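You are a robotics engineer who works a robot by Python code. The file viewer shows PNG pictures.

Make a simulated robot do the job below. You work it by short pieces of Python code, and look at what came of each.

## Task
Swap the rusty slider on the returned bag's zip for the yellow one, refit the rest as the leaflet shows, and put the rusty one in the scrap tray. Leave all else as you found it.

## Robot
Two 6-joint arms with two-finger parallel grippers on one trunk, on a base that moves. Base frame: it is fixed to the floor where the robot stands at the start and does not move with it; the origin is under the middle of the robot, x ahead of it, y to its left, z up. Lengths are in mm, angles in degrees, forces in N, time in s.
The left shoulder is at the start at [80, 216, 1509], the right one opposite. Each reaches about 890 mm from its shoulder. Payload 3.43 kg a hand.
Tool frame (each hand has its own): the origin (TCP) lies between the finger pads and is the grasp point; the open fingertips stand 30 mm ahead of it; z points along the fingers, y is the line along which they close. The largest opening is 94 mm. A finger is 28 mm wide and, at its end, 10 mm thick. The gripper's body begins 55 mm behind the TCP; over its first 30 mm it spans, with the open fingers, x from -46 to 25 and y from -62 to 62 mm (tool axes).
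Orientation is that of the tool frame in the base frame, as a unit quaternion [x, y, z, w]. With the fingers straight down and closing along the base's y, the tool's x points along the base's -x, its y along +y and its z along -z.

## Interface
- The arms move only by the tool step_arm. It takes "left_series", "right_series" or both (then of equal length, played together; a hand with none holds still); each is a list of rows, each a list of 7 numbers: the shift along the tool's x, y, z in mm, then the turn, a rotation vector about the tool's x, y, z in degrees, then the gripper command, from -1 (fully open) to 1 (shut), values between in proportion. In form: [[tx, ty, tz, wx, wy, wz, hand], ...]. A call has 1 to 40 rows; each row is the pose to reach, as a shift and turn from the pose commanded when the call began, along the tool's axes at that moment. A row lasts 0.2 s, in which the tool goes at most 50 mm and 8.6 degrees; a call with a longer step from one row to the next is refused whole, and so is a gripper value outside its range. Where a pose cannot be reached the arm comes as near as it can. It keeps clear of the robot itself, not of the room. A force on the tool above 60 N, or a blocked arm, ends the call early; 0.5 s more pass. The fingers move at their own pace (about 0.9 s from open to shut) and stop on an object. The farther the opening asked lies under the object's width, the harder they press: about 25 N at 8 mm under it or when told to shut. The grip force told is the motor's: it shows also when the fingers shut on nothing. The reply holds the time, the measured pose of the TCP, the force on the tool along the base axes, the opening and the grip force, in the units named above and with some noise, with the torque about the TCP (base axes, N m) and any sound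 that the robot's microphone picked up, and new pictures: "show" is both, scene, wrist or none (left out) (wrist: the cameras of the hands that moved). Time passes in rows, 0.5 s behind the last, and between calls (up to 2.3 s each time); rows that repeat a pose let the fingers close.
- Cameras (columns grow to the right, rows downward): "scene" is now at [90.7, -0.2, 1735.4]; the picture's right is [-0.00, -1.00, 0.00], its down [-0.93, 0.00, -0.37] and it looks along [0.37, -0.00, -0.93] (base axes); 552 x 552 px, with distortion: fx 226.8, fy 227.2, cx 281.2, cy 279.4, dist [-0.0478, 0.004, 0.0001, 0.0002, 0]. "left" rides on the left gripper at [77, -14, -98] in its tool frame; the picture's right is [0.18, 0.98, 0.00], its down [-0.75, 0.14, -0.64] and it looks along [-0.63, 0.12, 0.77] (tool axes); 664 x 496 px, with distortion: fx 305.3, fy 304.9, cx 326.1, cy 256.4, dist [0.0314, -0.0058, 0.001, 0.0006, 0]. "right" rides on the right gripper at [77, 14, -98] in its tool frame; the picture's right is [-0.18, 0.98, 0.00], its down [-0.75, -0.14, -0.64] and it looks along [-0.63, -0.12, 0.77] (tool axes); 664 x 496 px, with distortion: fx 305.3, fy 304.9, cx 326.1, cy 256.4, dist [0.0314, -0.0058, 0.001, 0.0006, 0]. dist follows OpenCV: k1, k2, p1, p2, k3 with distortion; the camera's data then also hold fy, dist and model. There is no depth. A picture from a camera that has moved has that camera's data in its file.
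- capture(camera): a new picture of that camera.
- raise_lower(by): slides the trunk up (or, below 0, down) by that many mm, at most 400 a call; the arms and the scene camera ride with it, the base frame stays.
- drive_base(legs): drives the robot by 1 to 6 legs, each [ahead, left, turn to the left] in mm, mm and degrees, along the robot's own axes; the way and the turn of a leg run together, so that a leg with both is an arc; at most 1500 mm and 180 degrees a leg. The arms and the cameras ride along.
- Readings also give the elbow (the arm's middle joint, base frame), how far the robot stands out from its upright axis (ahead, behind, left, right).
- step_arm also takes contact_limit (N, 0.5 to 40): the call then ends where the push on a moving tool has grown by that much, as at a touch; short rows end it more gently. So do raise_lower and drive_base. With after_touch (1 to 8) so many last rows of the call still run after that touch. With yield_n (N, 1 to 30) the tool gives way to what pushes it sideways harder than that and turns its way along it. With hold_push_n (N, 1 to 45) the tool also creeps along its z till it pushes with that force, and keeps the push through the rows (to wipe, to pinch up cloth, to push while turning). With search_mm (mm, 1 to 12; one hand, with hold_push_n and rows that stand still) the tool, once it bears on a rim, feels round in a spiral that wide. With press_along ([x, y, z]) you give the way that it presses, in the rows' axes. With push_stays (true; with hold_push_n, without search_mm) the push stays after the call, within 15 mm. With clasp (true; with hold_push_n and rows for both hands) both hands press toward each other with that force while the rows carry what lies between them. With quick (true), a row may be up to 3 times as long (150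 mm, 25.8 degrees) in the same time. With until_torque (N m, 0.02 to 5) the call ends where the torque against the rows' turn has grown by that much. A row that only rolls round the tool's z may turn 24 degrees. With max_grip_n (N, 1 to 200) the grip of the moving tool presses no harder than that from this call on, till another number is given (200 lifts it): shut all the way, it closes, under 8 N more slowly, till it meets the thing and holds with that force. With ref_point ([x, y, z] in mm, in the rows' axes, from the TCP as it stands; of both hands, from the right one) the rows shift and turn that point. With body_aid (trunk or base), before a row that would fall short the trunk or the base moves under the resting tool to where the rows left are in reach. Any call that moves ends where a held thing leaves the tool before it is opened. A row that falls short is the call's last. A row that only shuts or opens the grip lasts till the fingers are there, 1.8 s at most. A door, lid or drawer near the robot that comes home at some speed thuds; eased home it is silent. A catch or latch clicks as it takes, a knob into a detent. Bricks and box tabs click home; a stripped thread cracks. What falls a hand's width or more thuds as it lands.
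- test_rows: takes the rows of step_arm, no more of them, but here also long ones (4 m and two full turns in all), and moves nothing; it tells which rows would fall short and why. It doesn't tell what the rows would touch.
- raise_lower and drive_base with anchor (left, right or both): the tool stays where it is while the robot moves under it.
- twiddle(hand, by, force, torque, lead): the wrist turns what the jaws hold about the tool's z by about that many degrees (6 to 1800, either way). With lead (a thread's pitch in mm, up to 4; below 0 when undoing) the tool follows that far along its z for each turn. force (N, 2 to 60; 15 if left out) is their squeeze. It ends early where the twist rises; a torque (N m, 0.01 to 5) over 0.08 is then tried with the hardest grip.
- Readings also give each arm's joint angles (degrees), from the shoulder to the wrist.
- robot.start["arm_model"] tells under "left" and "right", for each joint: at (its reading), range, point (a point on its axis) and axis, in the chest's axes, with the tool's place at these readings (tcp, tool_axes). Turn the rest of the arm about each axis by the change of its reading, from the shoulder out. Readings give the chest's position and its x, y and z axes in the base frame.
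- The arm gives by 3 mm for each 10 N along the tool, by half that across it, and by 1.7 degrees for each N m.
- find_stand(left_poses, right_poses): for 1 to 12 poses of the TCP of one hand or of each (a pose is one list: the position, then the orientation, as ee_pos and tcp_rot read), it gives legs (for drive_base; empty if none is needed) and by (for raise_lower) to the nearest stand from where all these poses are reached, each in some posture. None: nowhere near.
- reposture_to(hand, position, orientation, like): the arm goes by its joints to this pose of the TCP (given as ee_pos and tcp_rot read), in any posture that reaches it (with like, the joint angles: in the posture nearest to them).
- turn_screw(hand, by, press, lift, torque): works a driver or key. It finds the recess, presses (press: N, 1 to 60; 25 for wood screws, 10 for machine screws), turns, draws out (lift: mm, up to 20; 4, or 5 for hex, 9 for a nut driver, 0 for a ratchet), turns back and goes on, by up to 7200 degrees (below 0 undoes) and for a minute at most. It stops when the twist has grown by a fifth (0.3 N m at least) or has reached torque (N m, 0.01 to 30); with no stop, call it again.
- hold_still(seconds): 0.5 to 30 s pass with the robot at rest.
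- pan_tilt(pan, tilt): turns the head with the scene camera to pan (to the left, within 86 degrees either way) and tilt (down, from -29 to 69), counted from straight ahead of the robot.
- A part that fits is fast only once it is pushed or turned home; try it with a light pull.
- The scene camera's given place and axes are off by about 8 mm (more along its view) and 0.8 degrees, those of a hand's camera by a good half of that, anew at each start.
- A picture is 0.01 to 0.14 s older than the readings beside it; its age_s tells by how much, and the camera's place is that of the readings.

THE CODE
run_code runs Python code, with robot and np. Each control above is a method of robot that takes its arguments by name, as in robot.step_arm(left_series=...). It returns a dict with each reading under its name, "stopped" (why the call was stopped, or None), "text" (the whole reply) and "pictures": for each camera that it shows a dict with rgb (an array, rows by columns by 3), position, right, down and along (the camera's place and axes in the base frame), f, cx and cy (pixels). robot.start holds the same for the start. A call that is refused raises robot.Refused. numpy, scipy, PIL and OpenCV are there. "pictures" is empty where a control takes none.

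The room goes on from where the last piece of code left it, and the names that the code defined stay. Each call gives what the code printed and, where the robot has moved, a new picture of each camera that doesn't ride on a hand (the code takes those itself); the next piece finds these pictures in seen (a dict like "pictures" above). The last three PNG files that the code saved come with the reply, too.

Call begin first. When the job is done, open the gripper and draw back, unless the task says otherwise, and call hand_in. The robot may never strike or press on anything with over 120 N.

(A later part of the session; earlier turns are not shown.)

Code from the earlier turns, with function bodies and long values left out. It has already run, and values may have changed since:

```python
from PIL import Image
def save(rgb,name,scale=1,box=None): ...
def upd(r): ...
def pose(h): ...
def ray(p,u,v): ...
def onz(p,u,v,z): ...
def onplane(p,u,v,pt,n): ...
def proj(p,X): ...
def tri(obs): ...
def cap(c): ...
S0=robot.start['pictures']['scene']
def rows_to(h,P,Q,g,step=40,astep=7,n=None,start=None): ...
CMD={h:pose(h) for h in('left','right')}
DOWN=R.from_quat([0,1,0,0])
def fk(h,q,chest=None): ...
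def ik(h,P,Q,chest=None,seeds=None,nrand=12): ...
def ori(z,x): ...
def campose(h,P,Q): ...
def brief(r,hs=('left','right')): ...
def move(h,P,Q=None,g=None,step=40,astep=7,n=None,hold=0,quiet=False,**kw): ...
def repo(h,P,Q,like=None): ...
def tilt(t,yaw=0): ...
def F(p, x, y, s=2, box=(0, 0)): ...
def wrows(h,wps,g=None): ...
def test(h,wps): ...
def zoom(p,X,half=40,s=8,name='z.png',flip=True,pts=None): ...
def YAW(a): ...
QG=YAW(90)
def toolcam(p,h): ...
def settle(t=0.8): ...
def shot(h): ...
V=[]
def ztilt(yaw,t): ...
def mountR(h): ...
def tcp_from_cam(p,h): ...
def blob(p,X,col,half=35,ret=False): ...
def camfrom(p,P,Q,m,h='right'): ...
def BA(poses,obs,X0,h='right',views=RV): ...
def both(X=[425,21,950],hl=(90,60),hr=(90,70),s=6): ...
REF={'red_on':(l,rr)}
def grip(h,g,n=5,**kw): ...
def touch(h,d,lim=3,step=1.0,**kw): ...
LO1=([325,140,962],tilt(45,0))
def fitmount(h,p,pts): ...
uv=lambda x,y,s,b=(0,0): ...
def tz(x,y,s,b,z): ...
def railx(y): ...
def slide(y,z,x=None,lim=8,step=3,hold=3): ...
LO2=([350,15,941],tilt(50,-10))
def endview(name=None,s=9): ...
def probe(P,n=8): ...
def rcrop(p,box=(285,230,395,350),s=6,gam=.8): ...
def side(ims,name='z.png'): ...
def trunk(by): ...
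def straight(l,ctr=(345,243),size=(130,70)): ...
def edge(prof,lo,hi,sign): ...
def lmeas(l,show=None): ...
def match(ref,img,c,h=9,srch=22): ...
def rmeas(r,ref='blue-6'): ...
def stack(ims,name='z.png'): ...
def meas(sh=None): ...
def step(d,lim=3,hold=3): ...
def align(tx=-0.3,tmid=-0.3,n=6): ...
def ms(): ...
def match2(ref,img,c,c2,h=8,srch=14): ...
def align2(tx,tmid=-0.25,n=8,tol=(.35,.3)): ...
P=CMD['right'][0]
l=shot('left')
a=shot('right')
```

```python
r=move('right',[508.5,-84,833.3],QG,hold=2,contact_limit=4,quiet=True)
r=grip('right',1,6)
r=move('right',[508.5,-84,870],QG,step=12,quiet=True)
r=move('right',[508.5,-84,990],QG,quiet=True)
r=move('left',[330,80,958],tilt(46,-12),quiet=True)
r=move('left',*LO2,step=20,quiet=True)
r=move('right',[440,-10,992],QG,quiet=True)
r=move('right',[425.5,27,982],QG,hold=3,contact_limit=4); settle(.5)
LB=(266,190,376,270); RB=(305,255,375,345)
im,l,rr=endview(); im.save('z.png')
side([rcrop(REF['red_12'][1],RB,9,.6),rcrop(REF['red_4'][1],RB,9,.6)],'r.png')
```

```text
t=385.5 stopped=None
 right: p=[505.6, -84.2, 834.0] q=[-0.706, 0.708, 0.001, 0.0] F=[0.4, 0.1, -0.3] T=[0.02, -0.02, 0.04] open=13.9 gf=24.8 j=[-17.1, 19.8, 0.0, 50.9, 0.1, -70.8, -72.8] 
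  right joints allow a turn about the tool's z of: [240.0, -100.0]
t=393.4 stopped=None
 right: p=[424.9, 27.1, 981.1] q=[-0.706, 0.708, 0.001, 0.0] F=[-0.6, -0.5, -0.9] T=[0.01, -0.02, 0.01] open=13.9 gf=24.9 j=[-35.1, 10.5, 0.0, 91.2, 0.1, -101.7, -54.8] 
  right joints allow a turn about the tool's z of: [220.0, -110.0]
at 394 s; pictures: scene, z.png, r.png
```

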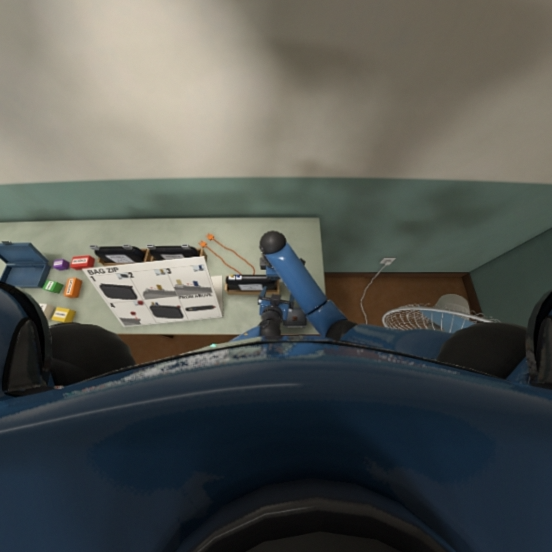

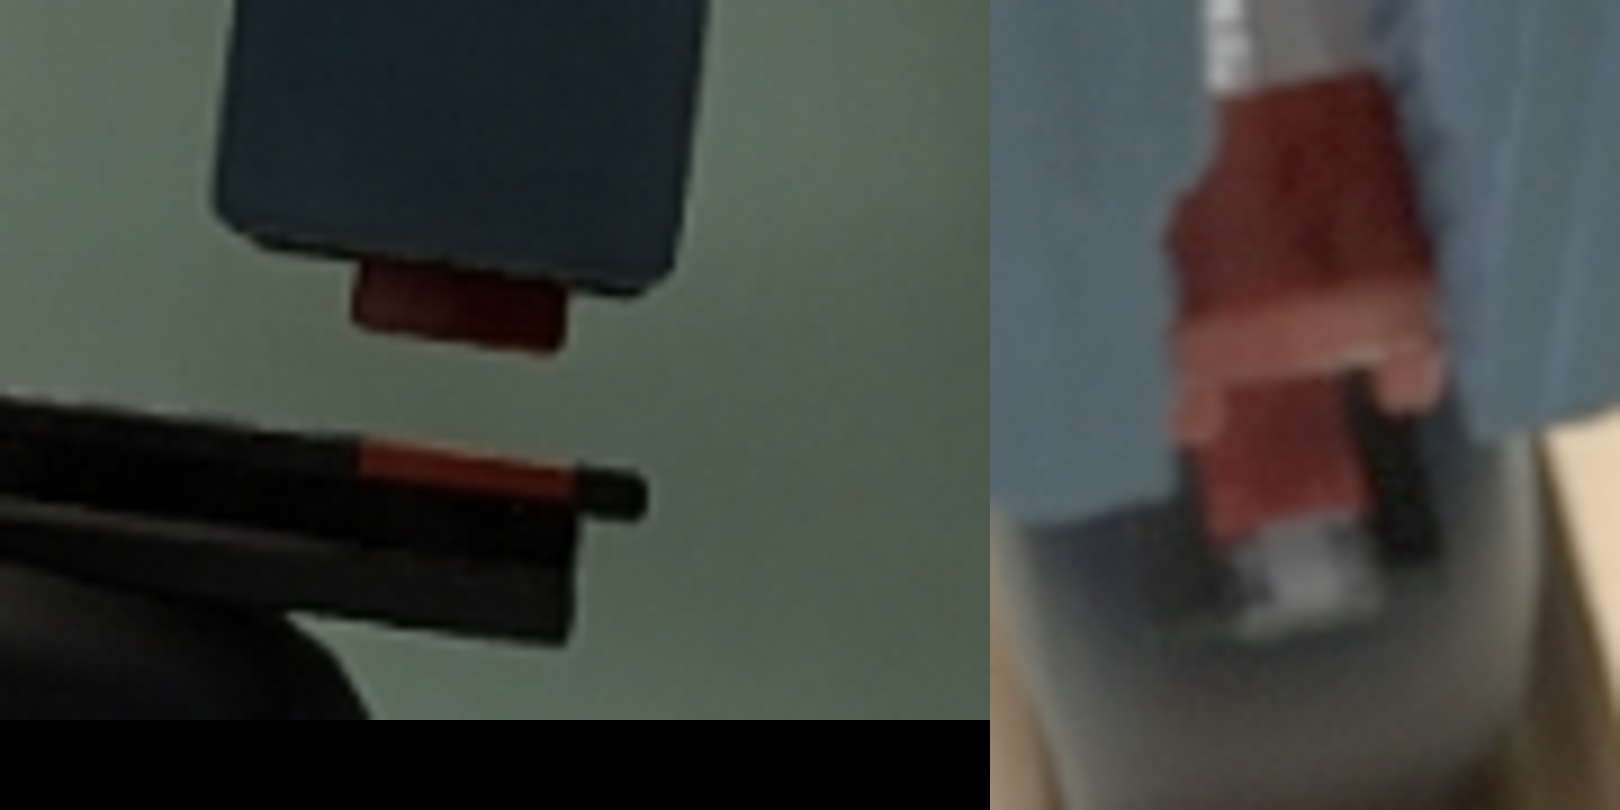

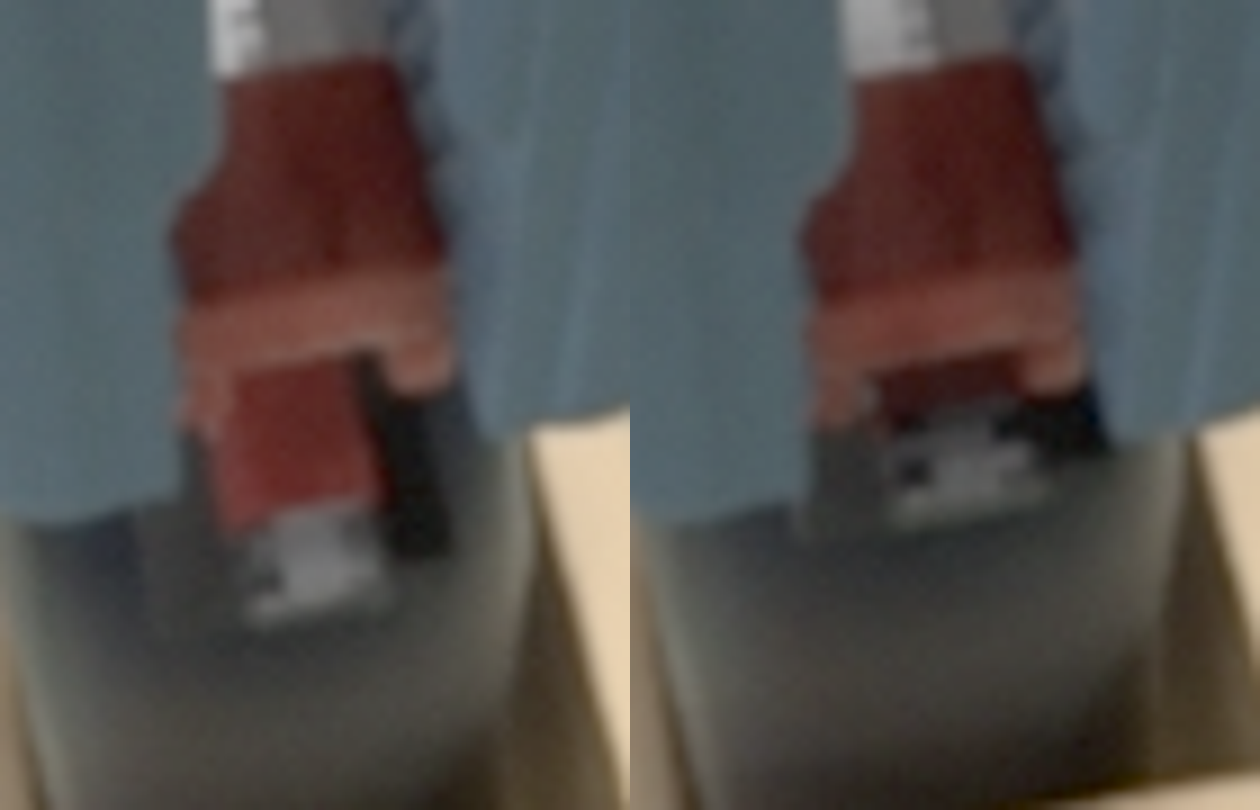

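```python
b=RB[:2]
print('mark',tz(1216-990,545,9,b,42),tz(1372-990,508,9,b,42),'stop legs',tz(1172-990,443,9,b,34.5),tz(1443-990,400,9,b,34.5),'notch',tz(1222-990,440,9,b,34.5),tz(1380-990,412,9,b,34.5))
print('ref4 mark',tz(878-630,432,9,b,32),tz(1030-630,392,9,b,32))
r=slide(25.2,976.5,x=424.8,lim=3,step=1.5); settle(.5)
im,l,rr=endview(); im.save('z.png')
```

```text
mark [11.56  5.31 42.  ] [10.98 -3.31 42.  ] stop legs [ 9.18  7.06 34.5 ] [ 9.31 -7.27 34.5 ] notch [ 9.49  4.49 34.5 ] [ 9.39 -3.88 34.5 ]
ref4 mark [10.52  3.8  32.  ] [ 9.69 -4.28 32.  ]
[424.8  25.2 976.5] read [421.6, 26.5, 977.9] F [-0.2, 0.1, 0.7] T [-0.03, -0.04, -0.02] 13.9 None []
at 396 s; pictures: scene, z.png
```

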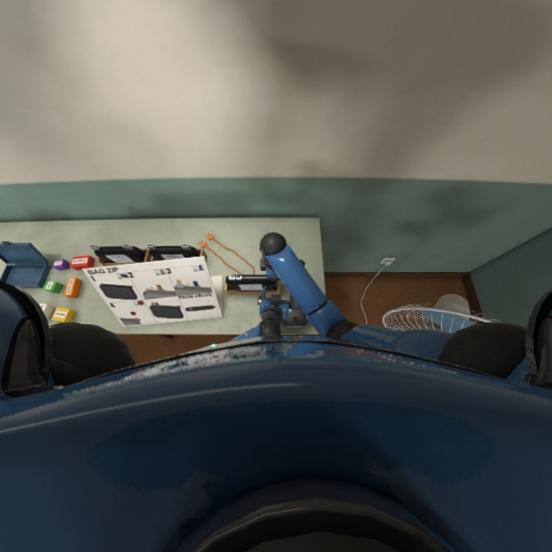

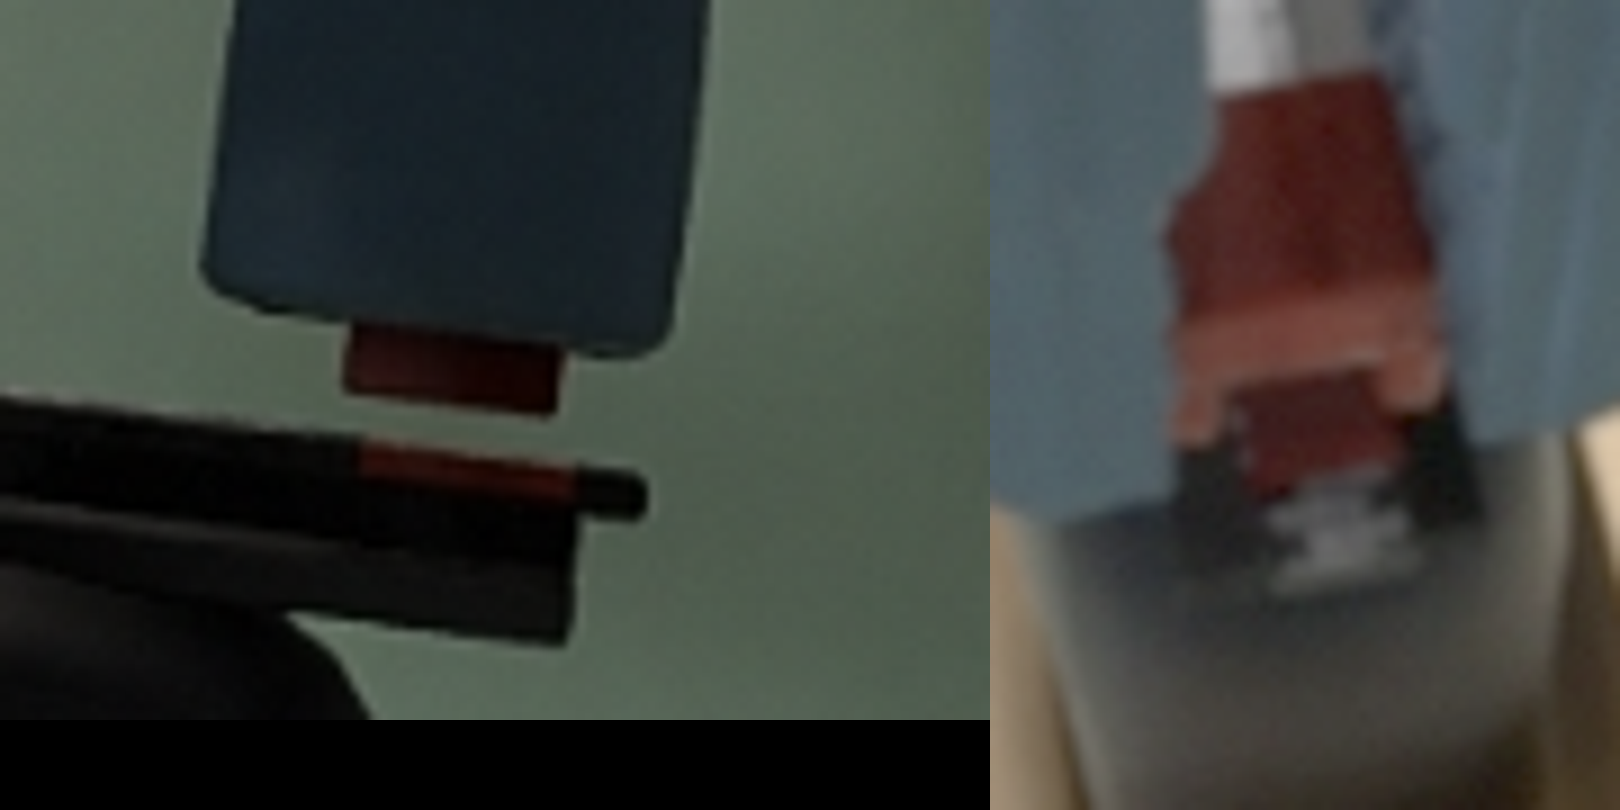

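```python
print('mark',tz(1252-990,497,9,b,38),tz(1404-990,462,9,b,38))
r=slide(23.6,974.8,x=425.4,lim=3,step=1); settle(.5)
im,l,rr=endview(); im.save('z.png')
```

```text
mark [11.18  3.25 38.  ] [10.66 -5.01 38.  ]
[425.4  23.6 974.8] read [422.5, 23.8, 975.3] F [-0.4, -0.4, -0.6] T [0.01, -0.03, -0.02] 13.9 None []
at 398 s; pictures: scene, z.png
```

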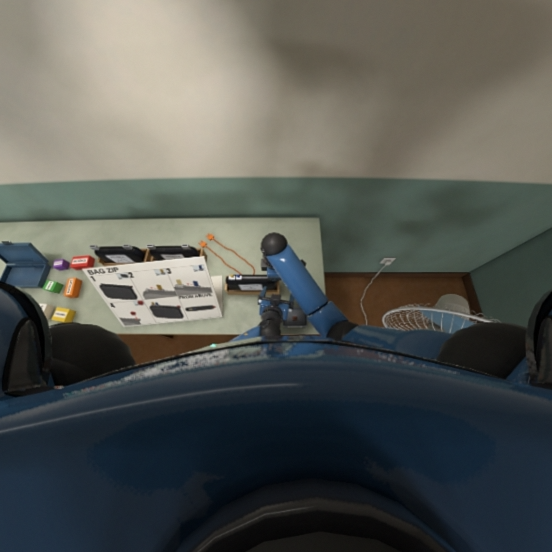

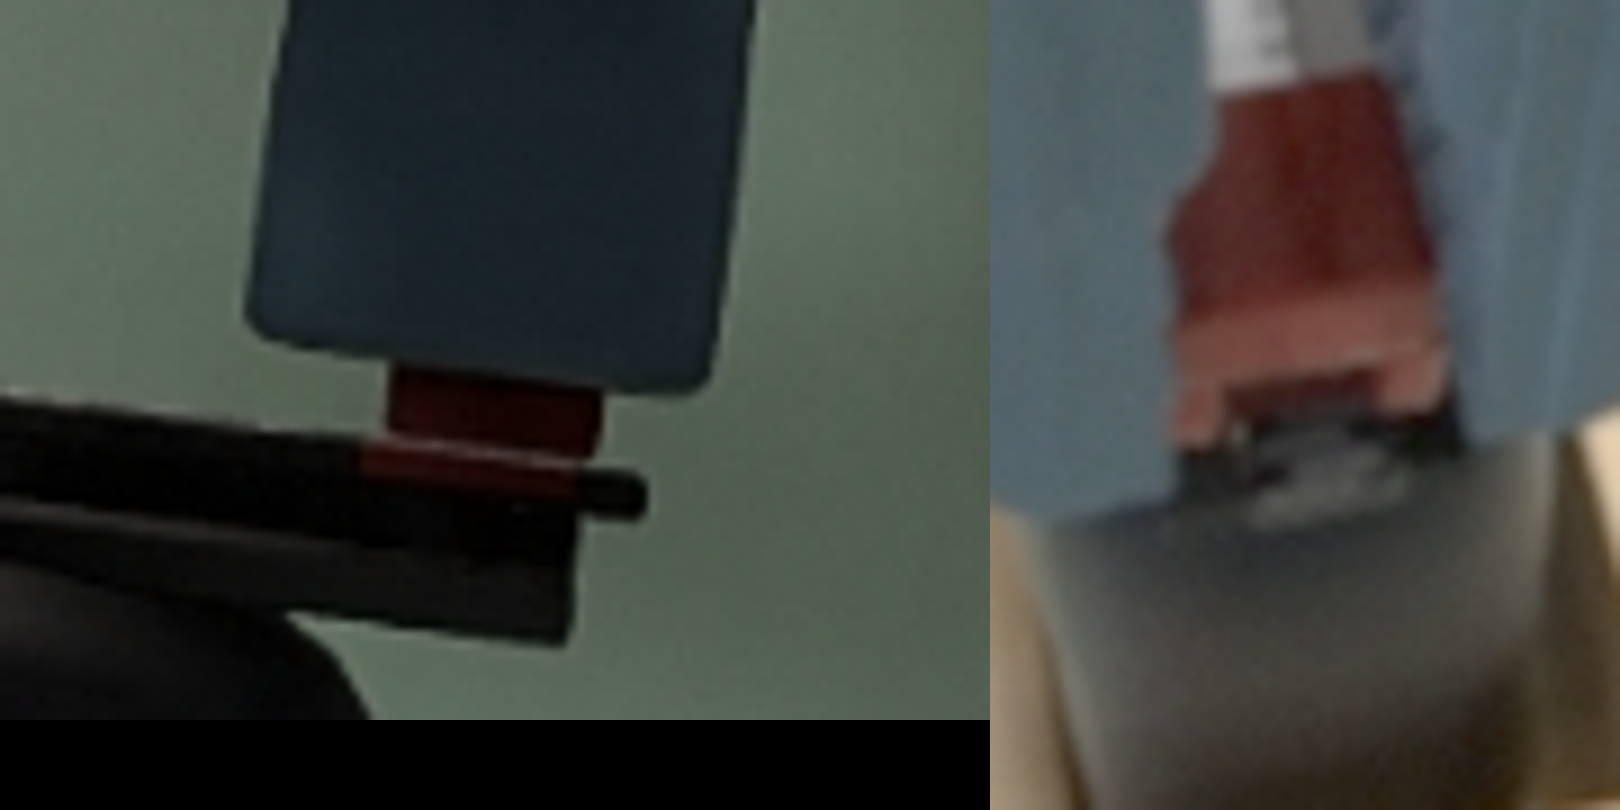

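```python
r=slide(24.6,974.6,x=425.4,lim=3,step=1)
r=slide(24.6,971.6,x=425.4,lim=4,step=1); settle(.5)
im,l,rr=endview(); im.save('z.png')
```

```text
[425.4  24.6 974.6] read [422.6, 23.8, 975.4] F [0.0, 0.4, 0.1] T [0.01, 0.0, 0.02] 13.9 None []
[425.4  24.6 971.6] read [422.6, 24.0, 973.2] F [0.4, -0.2, 0.3] T [-0.01, 0.05, 0.0] 13.9 None []
at 401 s; pictures: scene, z.png
```

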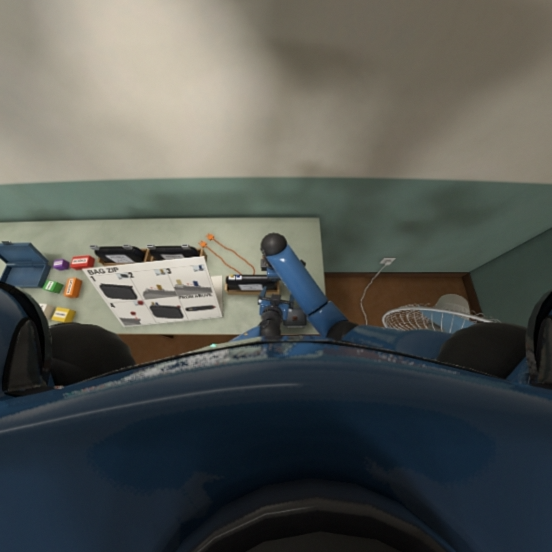

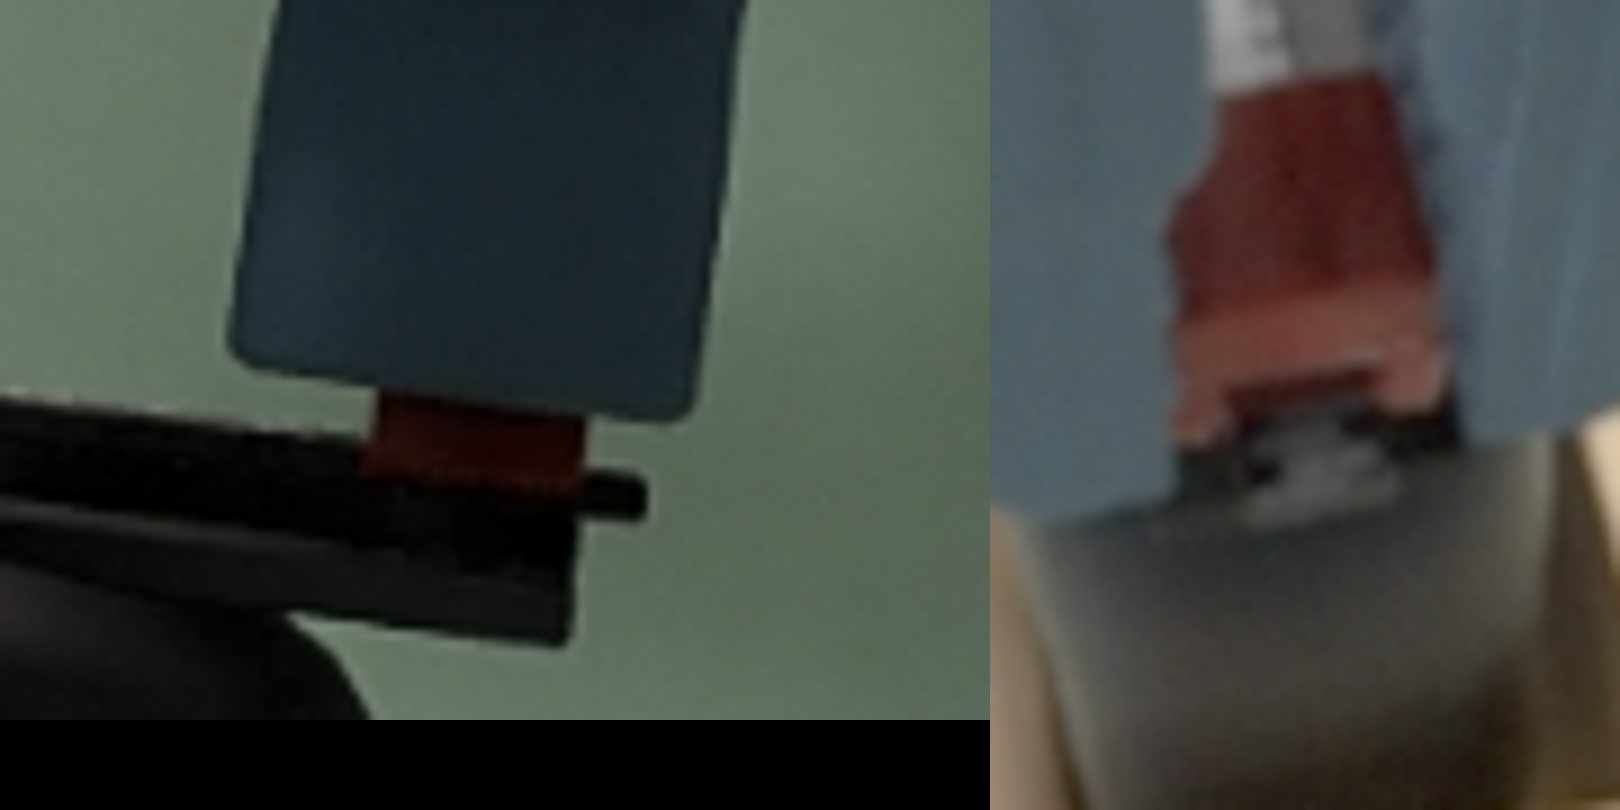

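```python
for z in (968.6,967.1,965.6,964.1):
    r=slide(24.7,z,x=425.4,lim=12,step=.75,hold=2)
    if r['stopped'] or 'heard' in r['text'] or r['right_force'][2]>8: break
im,l,rr=endview(); im.save('z.png')
```

```text
[425.4  24.7 968.6] read [421.6, 24.4, 968.9] F [1.0, 1.3, 1.3] T [0.06, -0.05, -0.02] 13.9 None ['heard: snap']
at 403 s; pictures: scene, z.png
```

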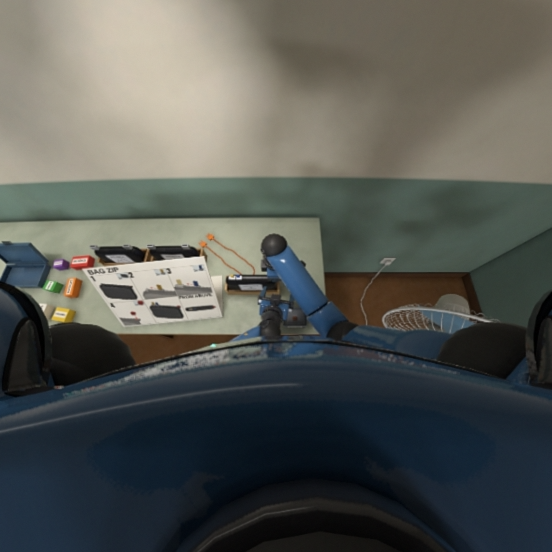

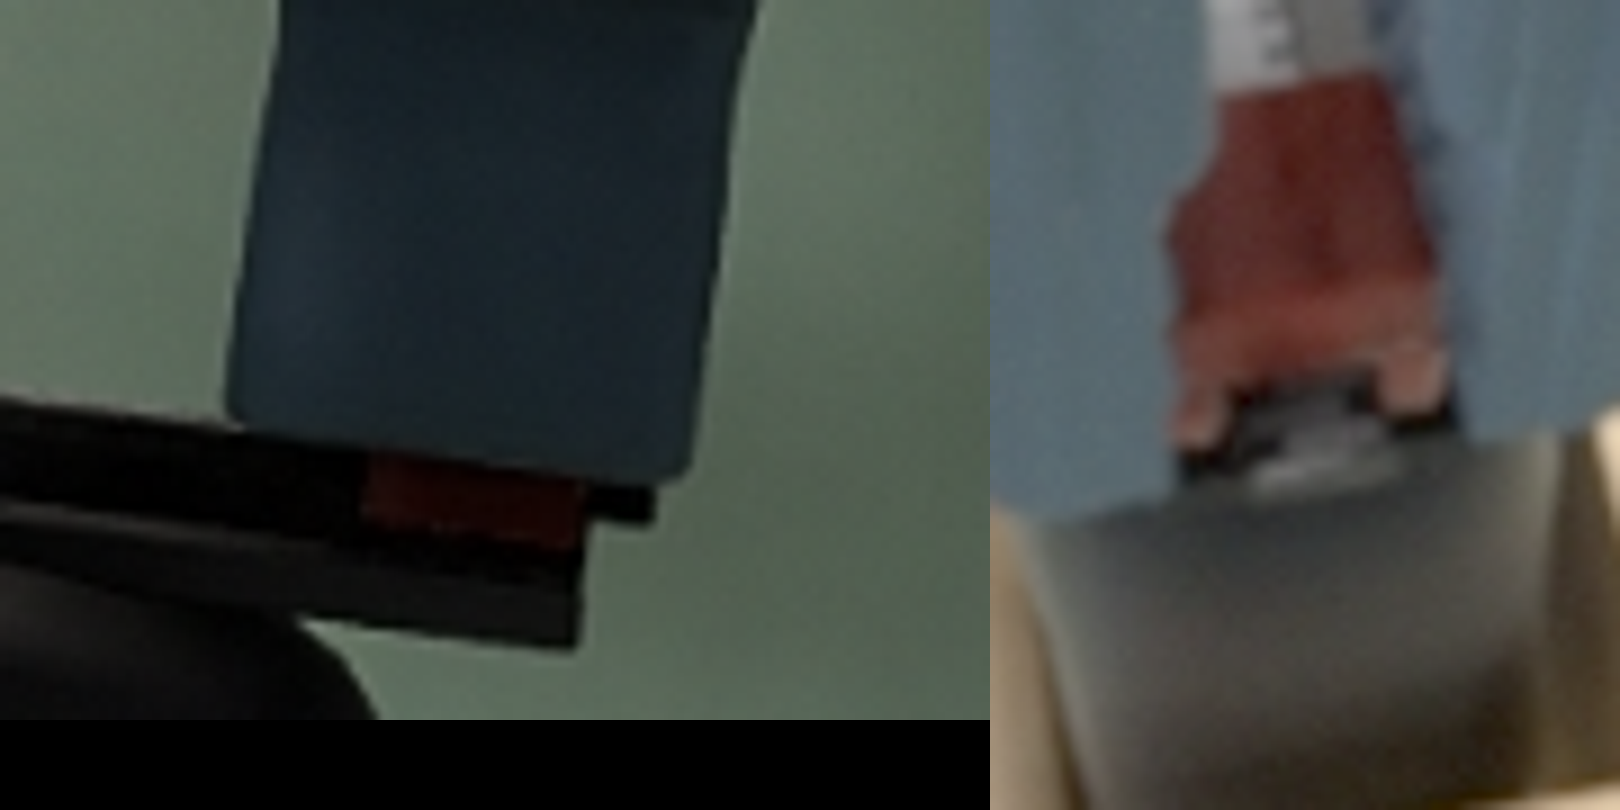

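```python
r=settle(.8); print(r['right_force'],[x for x in r['text'].split('\n') if 'heard' in x])
r=grip('right',0.3,5)
P=CMD['right'][0]
r=move('right',[P[0],P[1],995],QG,step=8,hold=2)
settle(.5)
im,l,rr=endview(); im.save('z.png')
r=move('left',[340,52,955],tilt(47,-28),quiet=True); settle(.5)
l=shot('left')
side([zoom(l,[425,23,942],(45,35),9,None)[0],zoom(REF['red_on'][0],[425,21,942],(45,35),9,None)[0]],'l.png')
```

```text
[0.2, 1.3, 2.0] []
t=405.0 stopped=None
 right: p=[421.7, 23.8, 968.9] q=[-0.706, 0.708, 0.001, 0.001] F=[-0.5, -0.4, 0.3] T=[0.04, -0.03, 0.01] open=32.9 gf=0.1 j=[-35.0, 9.8, 0.0, 89.8, 0.1, -99.4, -54.9] 
  right joints allow a turn about the tool's z of: [220.0, -110.0]
t=406.3 stopped=None
 right: p=[423.2, 24.6, 996.1] q=[-0.706, 0.708, 0.001, 0.001] F=[0.6, 0.1, 0.8] T=[0.01, 0.04, 0.03] open=32.9 gf=0.1 j=[-34.9, 10.3, 0.0, 94.0, 0.1, -104.2, -55.0] 
  right joints allow a turn about the tool's z of: [220.0, -110.0]
at 408 s; pictures: scene, z.png, l.png
```

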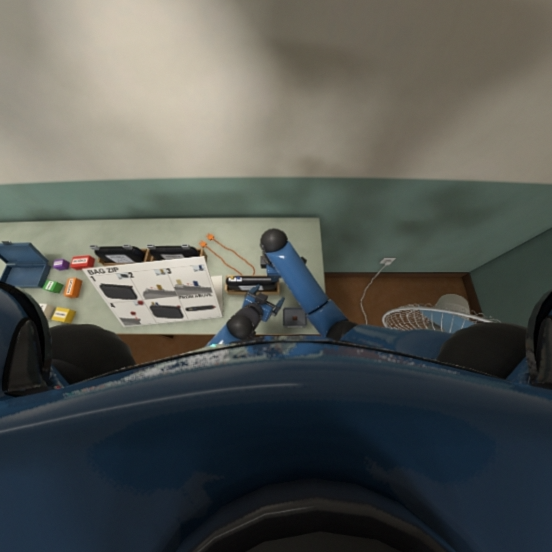

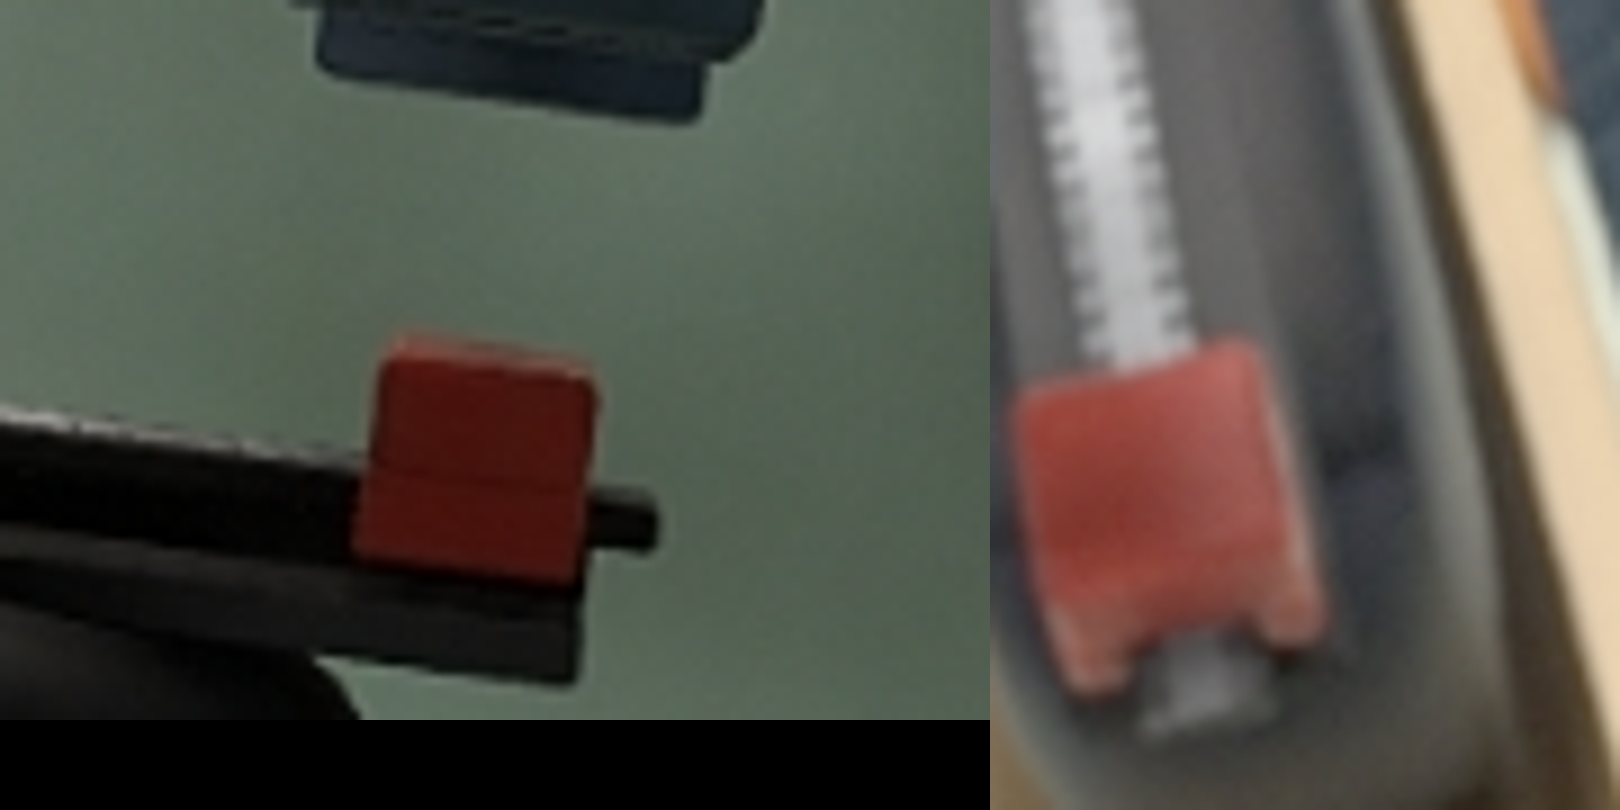

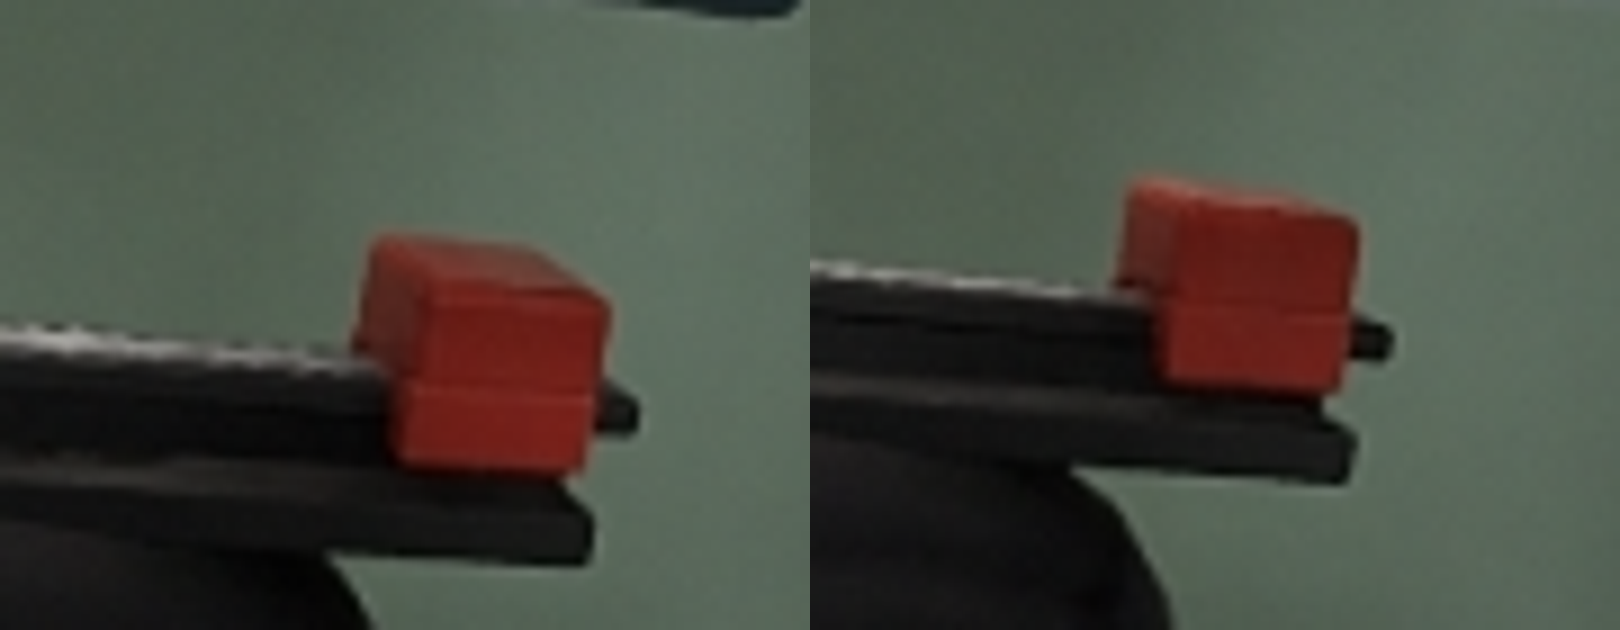

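```python
r=move('right',[450,20,1025],QG,g=-1,quiet=True)
e=shot('right')
r=move('right',[470,-40,1025],DOWN,quiet=True)
r=move('left',[330,80,958],tilt(46,-12),quiet=True)
r=move('left',*LO1,quiet=True)
r=move('right',[450,120,1020],DOWN,hold=2,quiet=True); settle(1)
l=shot('left'); rr=shot('right')
save(l['rgb'][::-1,::-1],'l.png',2,(150,170,620,496)); save(rr['rgb'][::-1,::-1],'r.png',2,(100,230,664,496))
side([rcrop(e,(250,220,420,420),4),rcrop(V[1],(220,220,390,420),4)])
```

```text
at 417 s; pictures: scene, l.png, r.png, z.png
```

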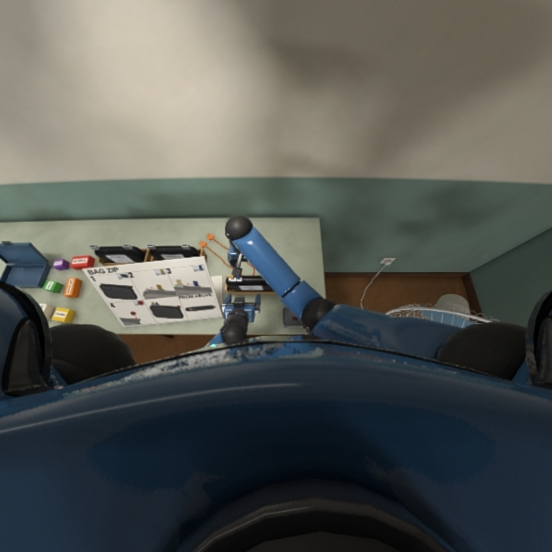

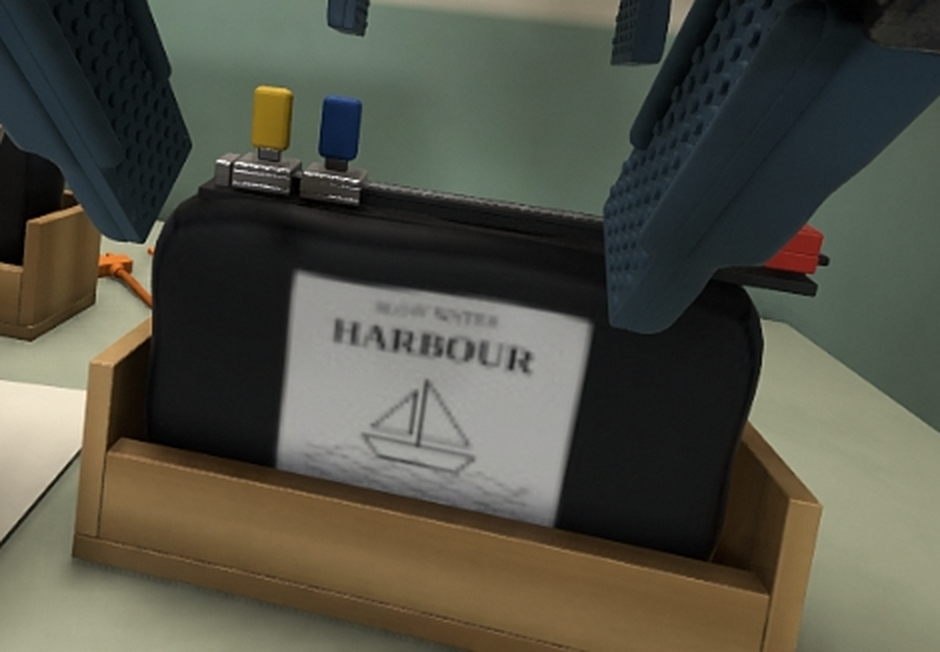

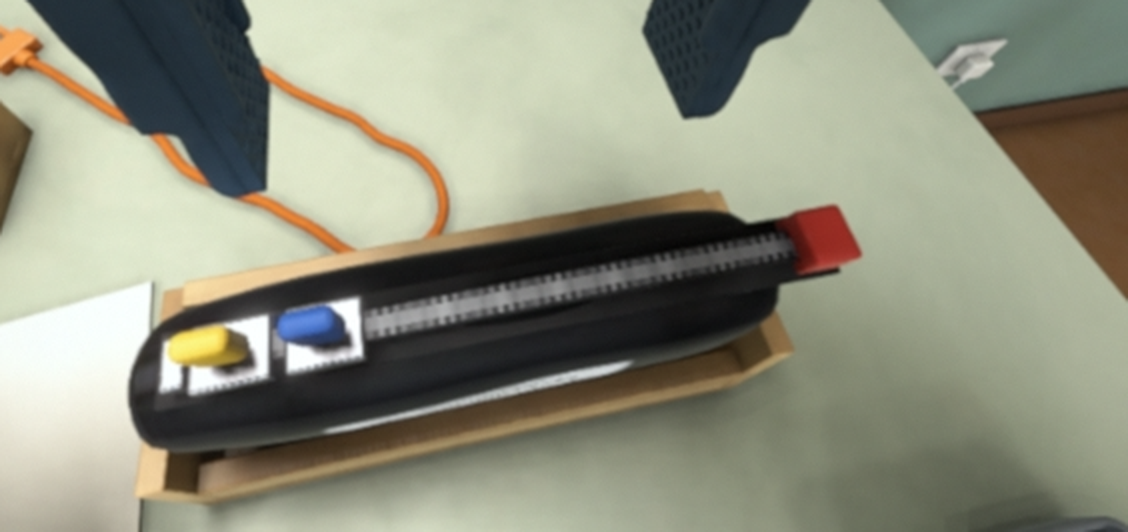

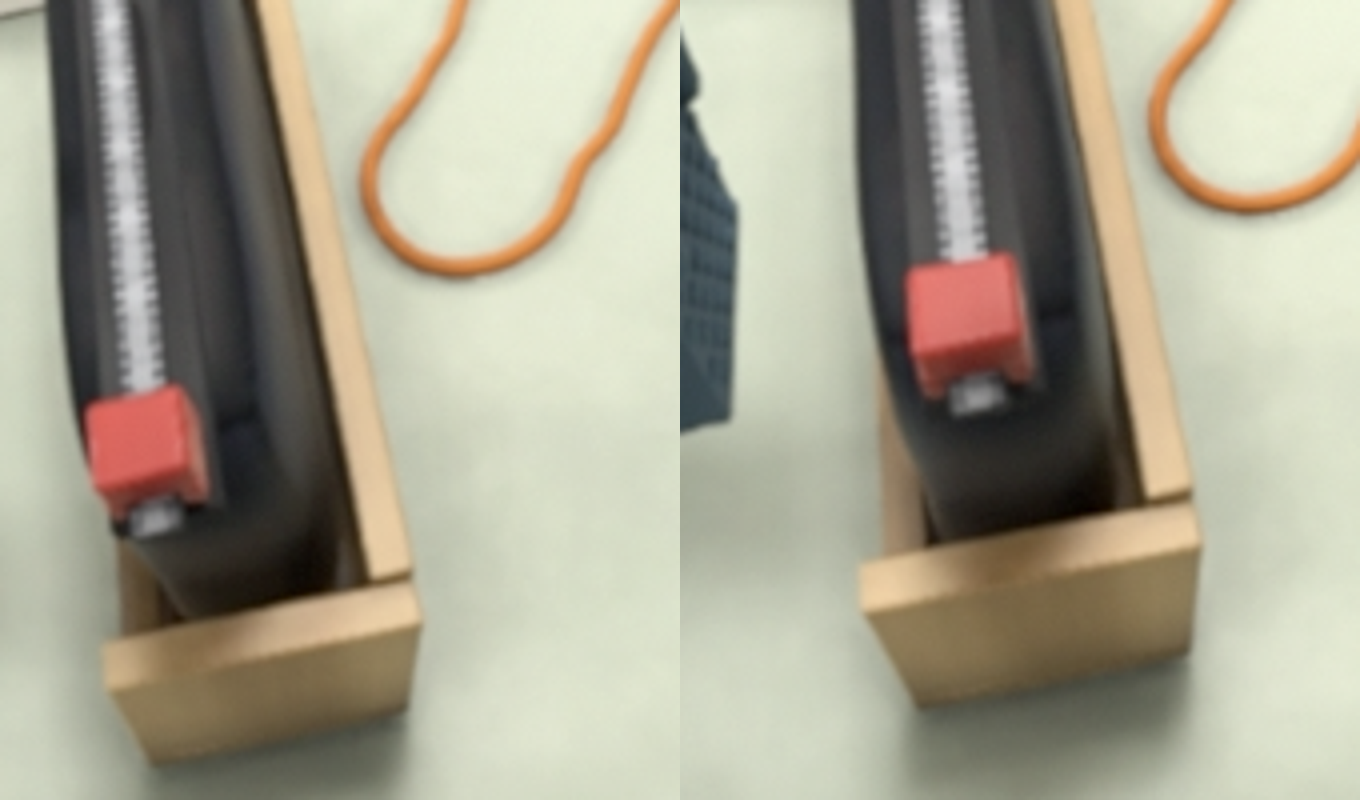

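```python
b1=blob(e,[415,23,942],'red'); b2=blob(rr,[415,23,942],'red')
print('red now',tri([(e,b1[0],b1[1]),(rr,b2[0],b2[1])]))
settle(5); l2=shot('left')
for col,X in (('yel',[415,185,958]),('blue',[415,162,958])): print(col,blob(l,X,col,20),blob(l2,X,col,20))
r=move('right',[476,-100,1050],DOWN,quiet=True)
r=move('right',[476,-330,1056],DOWN,quiet=True)
WL=[([340,120,1010],tilt(45,-8)),([380,100,1045],tilt(42,-15)),([480,110,1105],tilt(42,-15)),([520,130,1200],tilt(45,-10)),([560,380,1230],tilt(48,0))]
test('left',WL)
for P,Q in WL: r=move('left',P,Q,quiet=True); print(r['stopped'],r['left_ee_pos'])
r=settle(2); brief(r)
s=cap('scene')
stack([Image.fromarray(p['rgb']).crop((0,200,350,350)).resize((1400,600),Image.LANCZOS) for p in (s,S0)],'s.png')
```

```text
red now (array([415.03,  23.6 , 939.74]), array([0.39, 0.39]))
yel (377.5341402855369, 265.85474860335194, 537.0) (377.6461634047841, 265.8794656725691, 536.5)
blue (343.5524786324786, 260.78085470085466, 487.5) (343.65366187542776, 260.7929500342231, 487.0)
every row is in reach
None [340.2, 118.3, 1008.7]
None [380.7, 97.3, 1048.1]
None [477.2, 106.4, 1105.4]
None [520.8, 127.9, 1199.9]
None [557.3, 378.9, 1232.3]
t=434.6 stopped=None
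 left: p=[556.3, 378.5, 1232.3] q=[0.002, 0.913, 0.003, 0.408] F=[0.6, 0.1, 0.1] T=[0.0, 0.0, 0.01] open=93.9 gf=0.1 j=[26.5, 13.0, 0.0, 123.9, 19.2, -91.7, -18.1]
 right: p=[474.3, -328.0, 1056.9] q=[0.0, 1.0, -0.001, 0.002] F=[0.4, 1.0, 0.6] T=[-0.02, -0.03, 0.02] open=93.7 gf=0.0 j=[16.1, 11.1, 0.0, 104.2, 0.0, -115.2, -16.1]
at 435 s; pictures: scene, s.png
```

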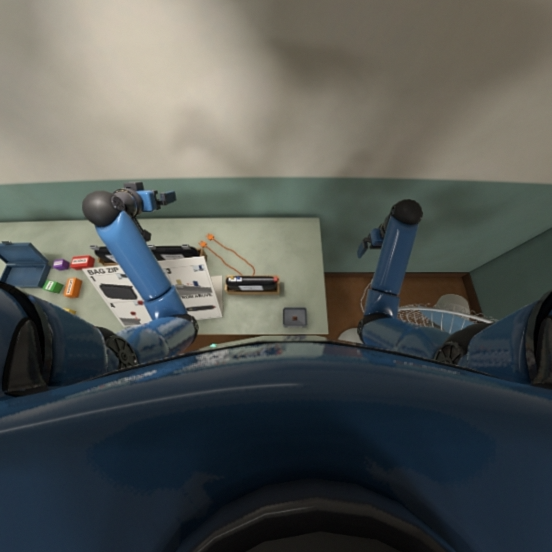

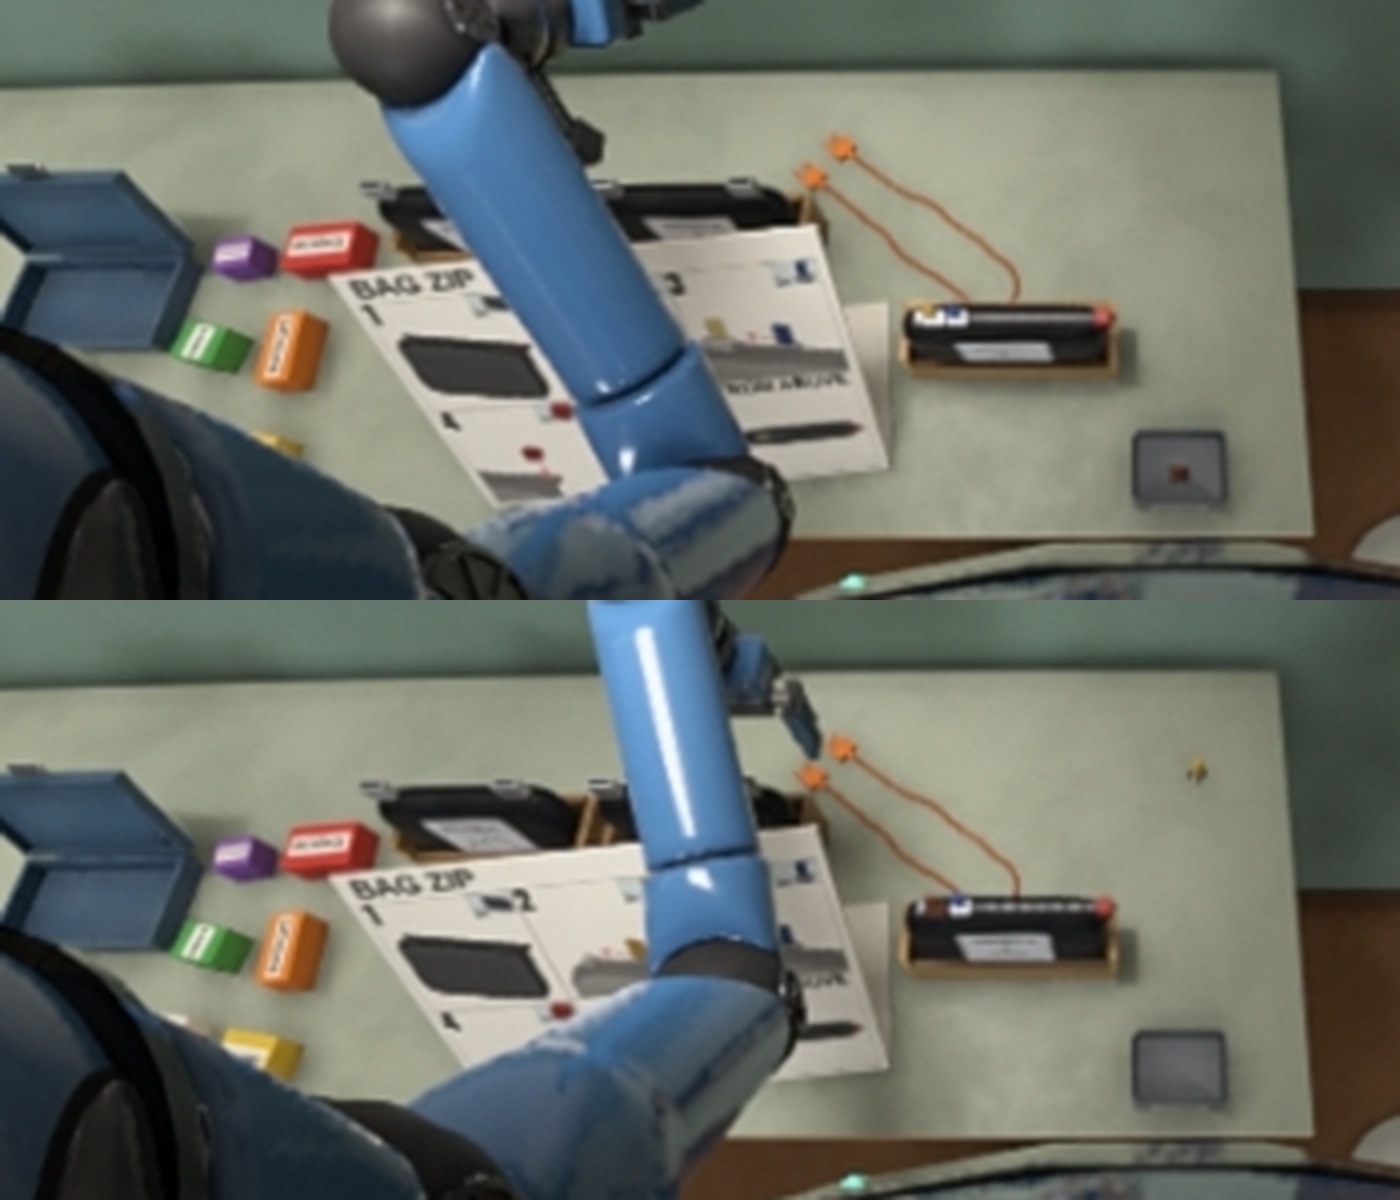

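Request:
hand_in()

```text
Handed in.
```

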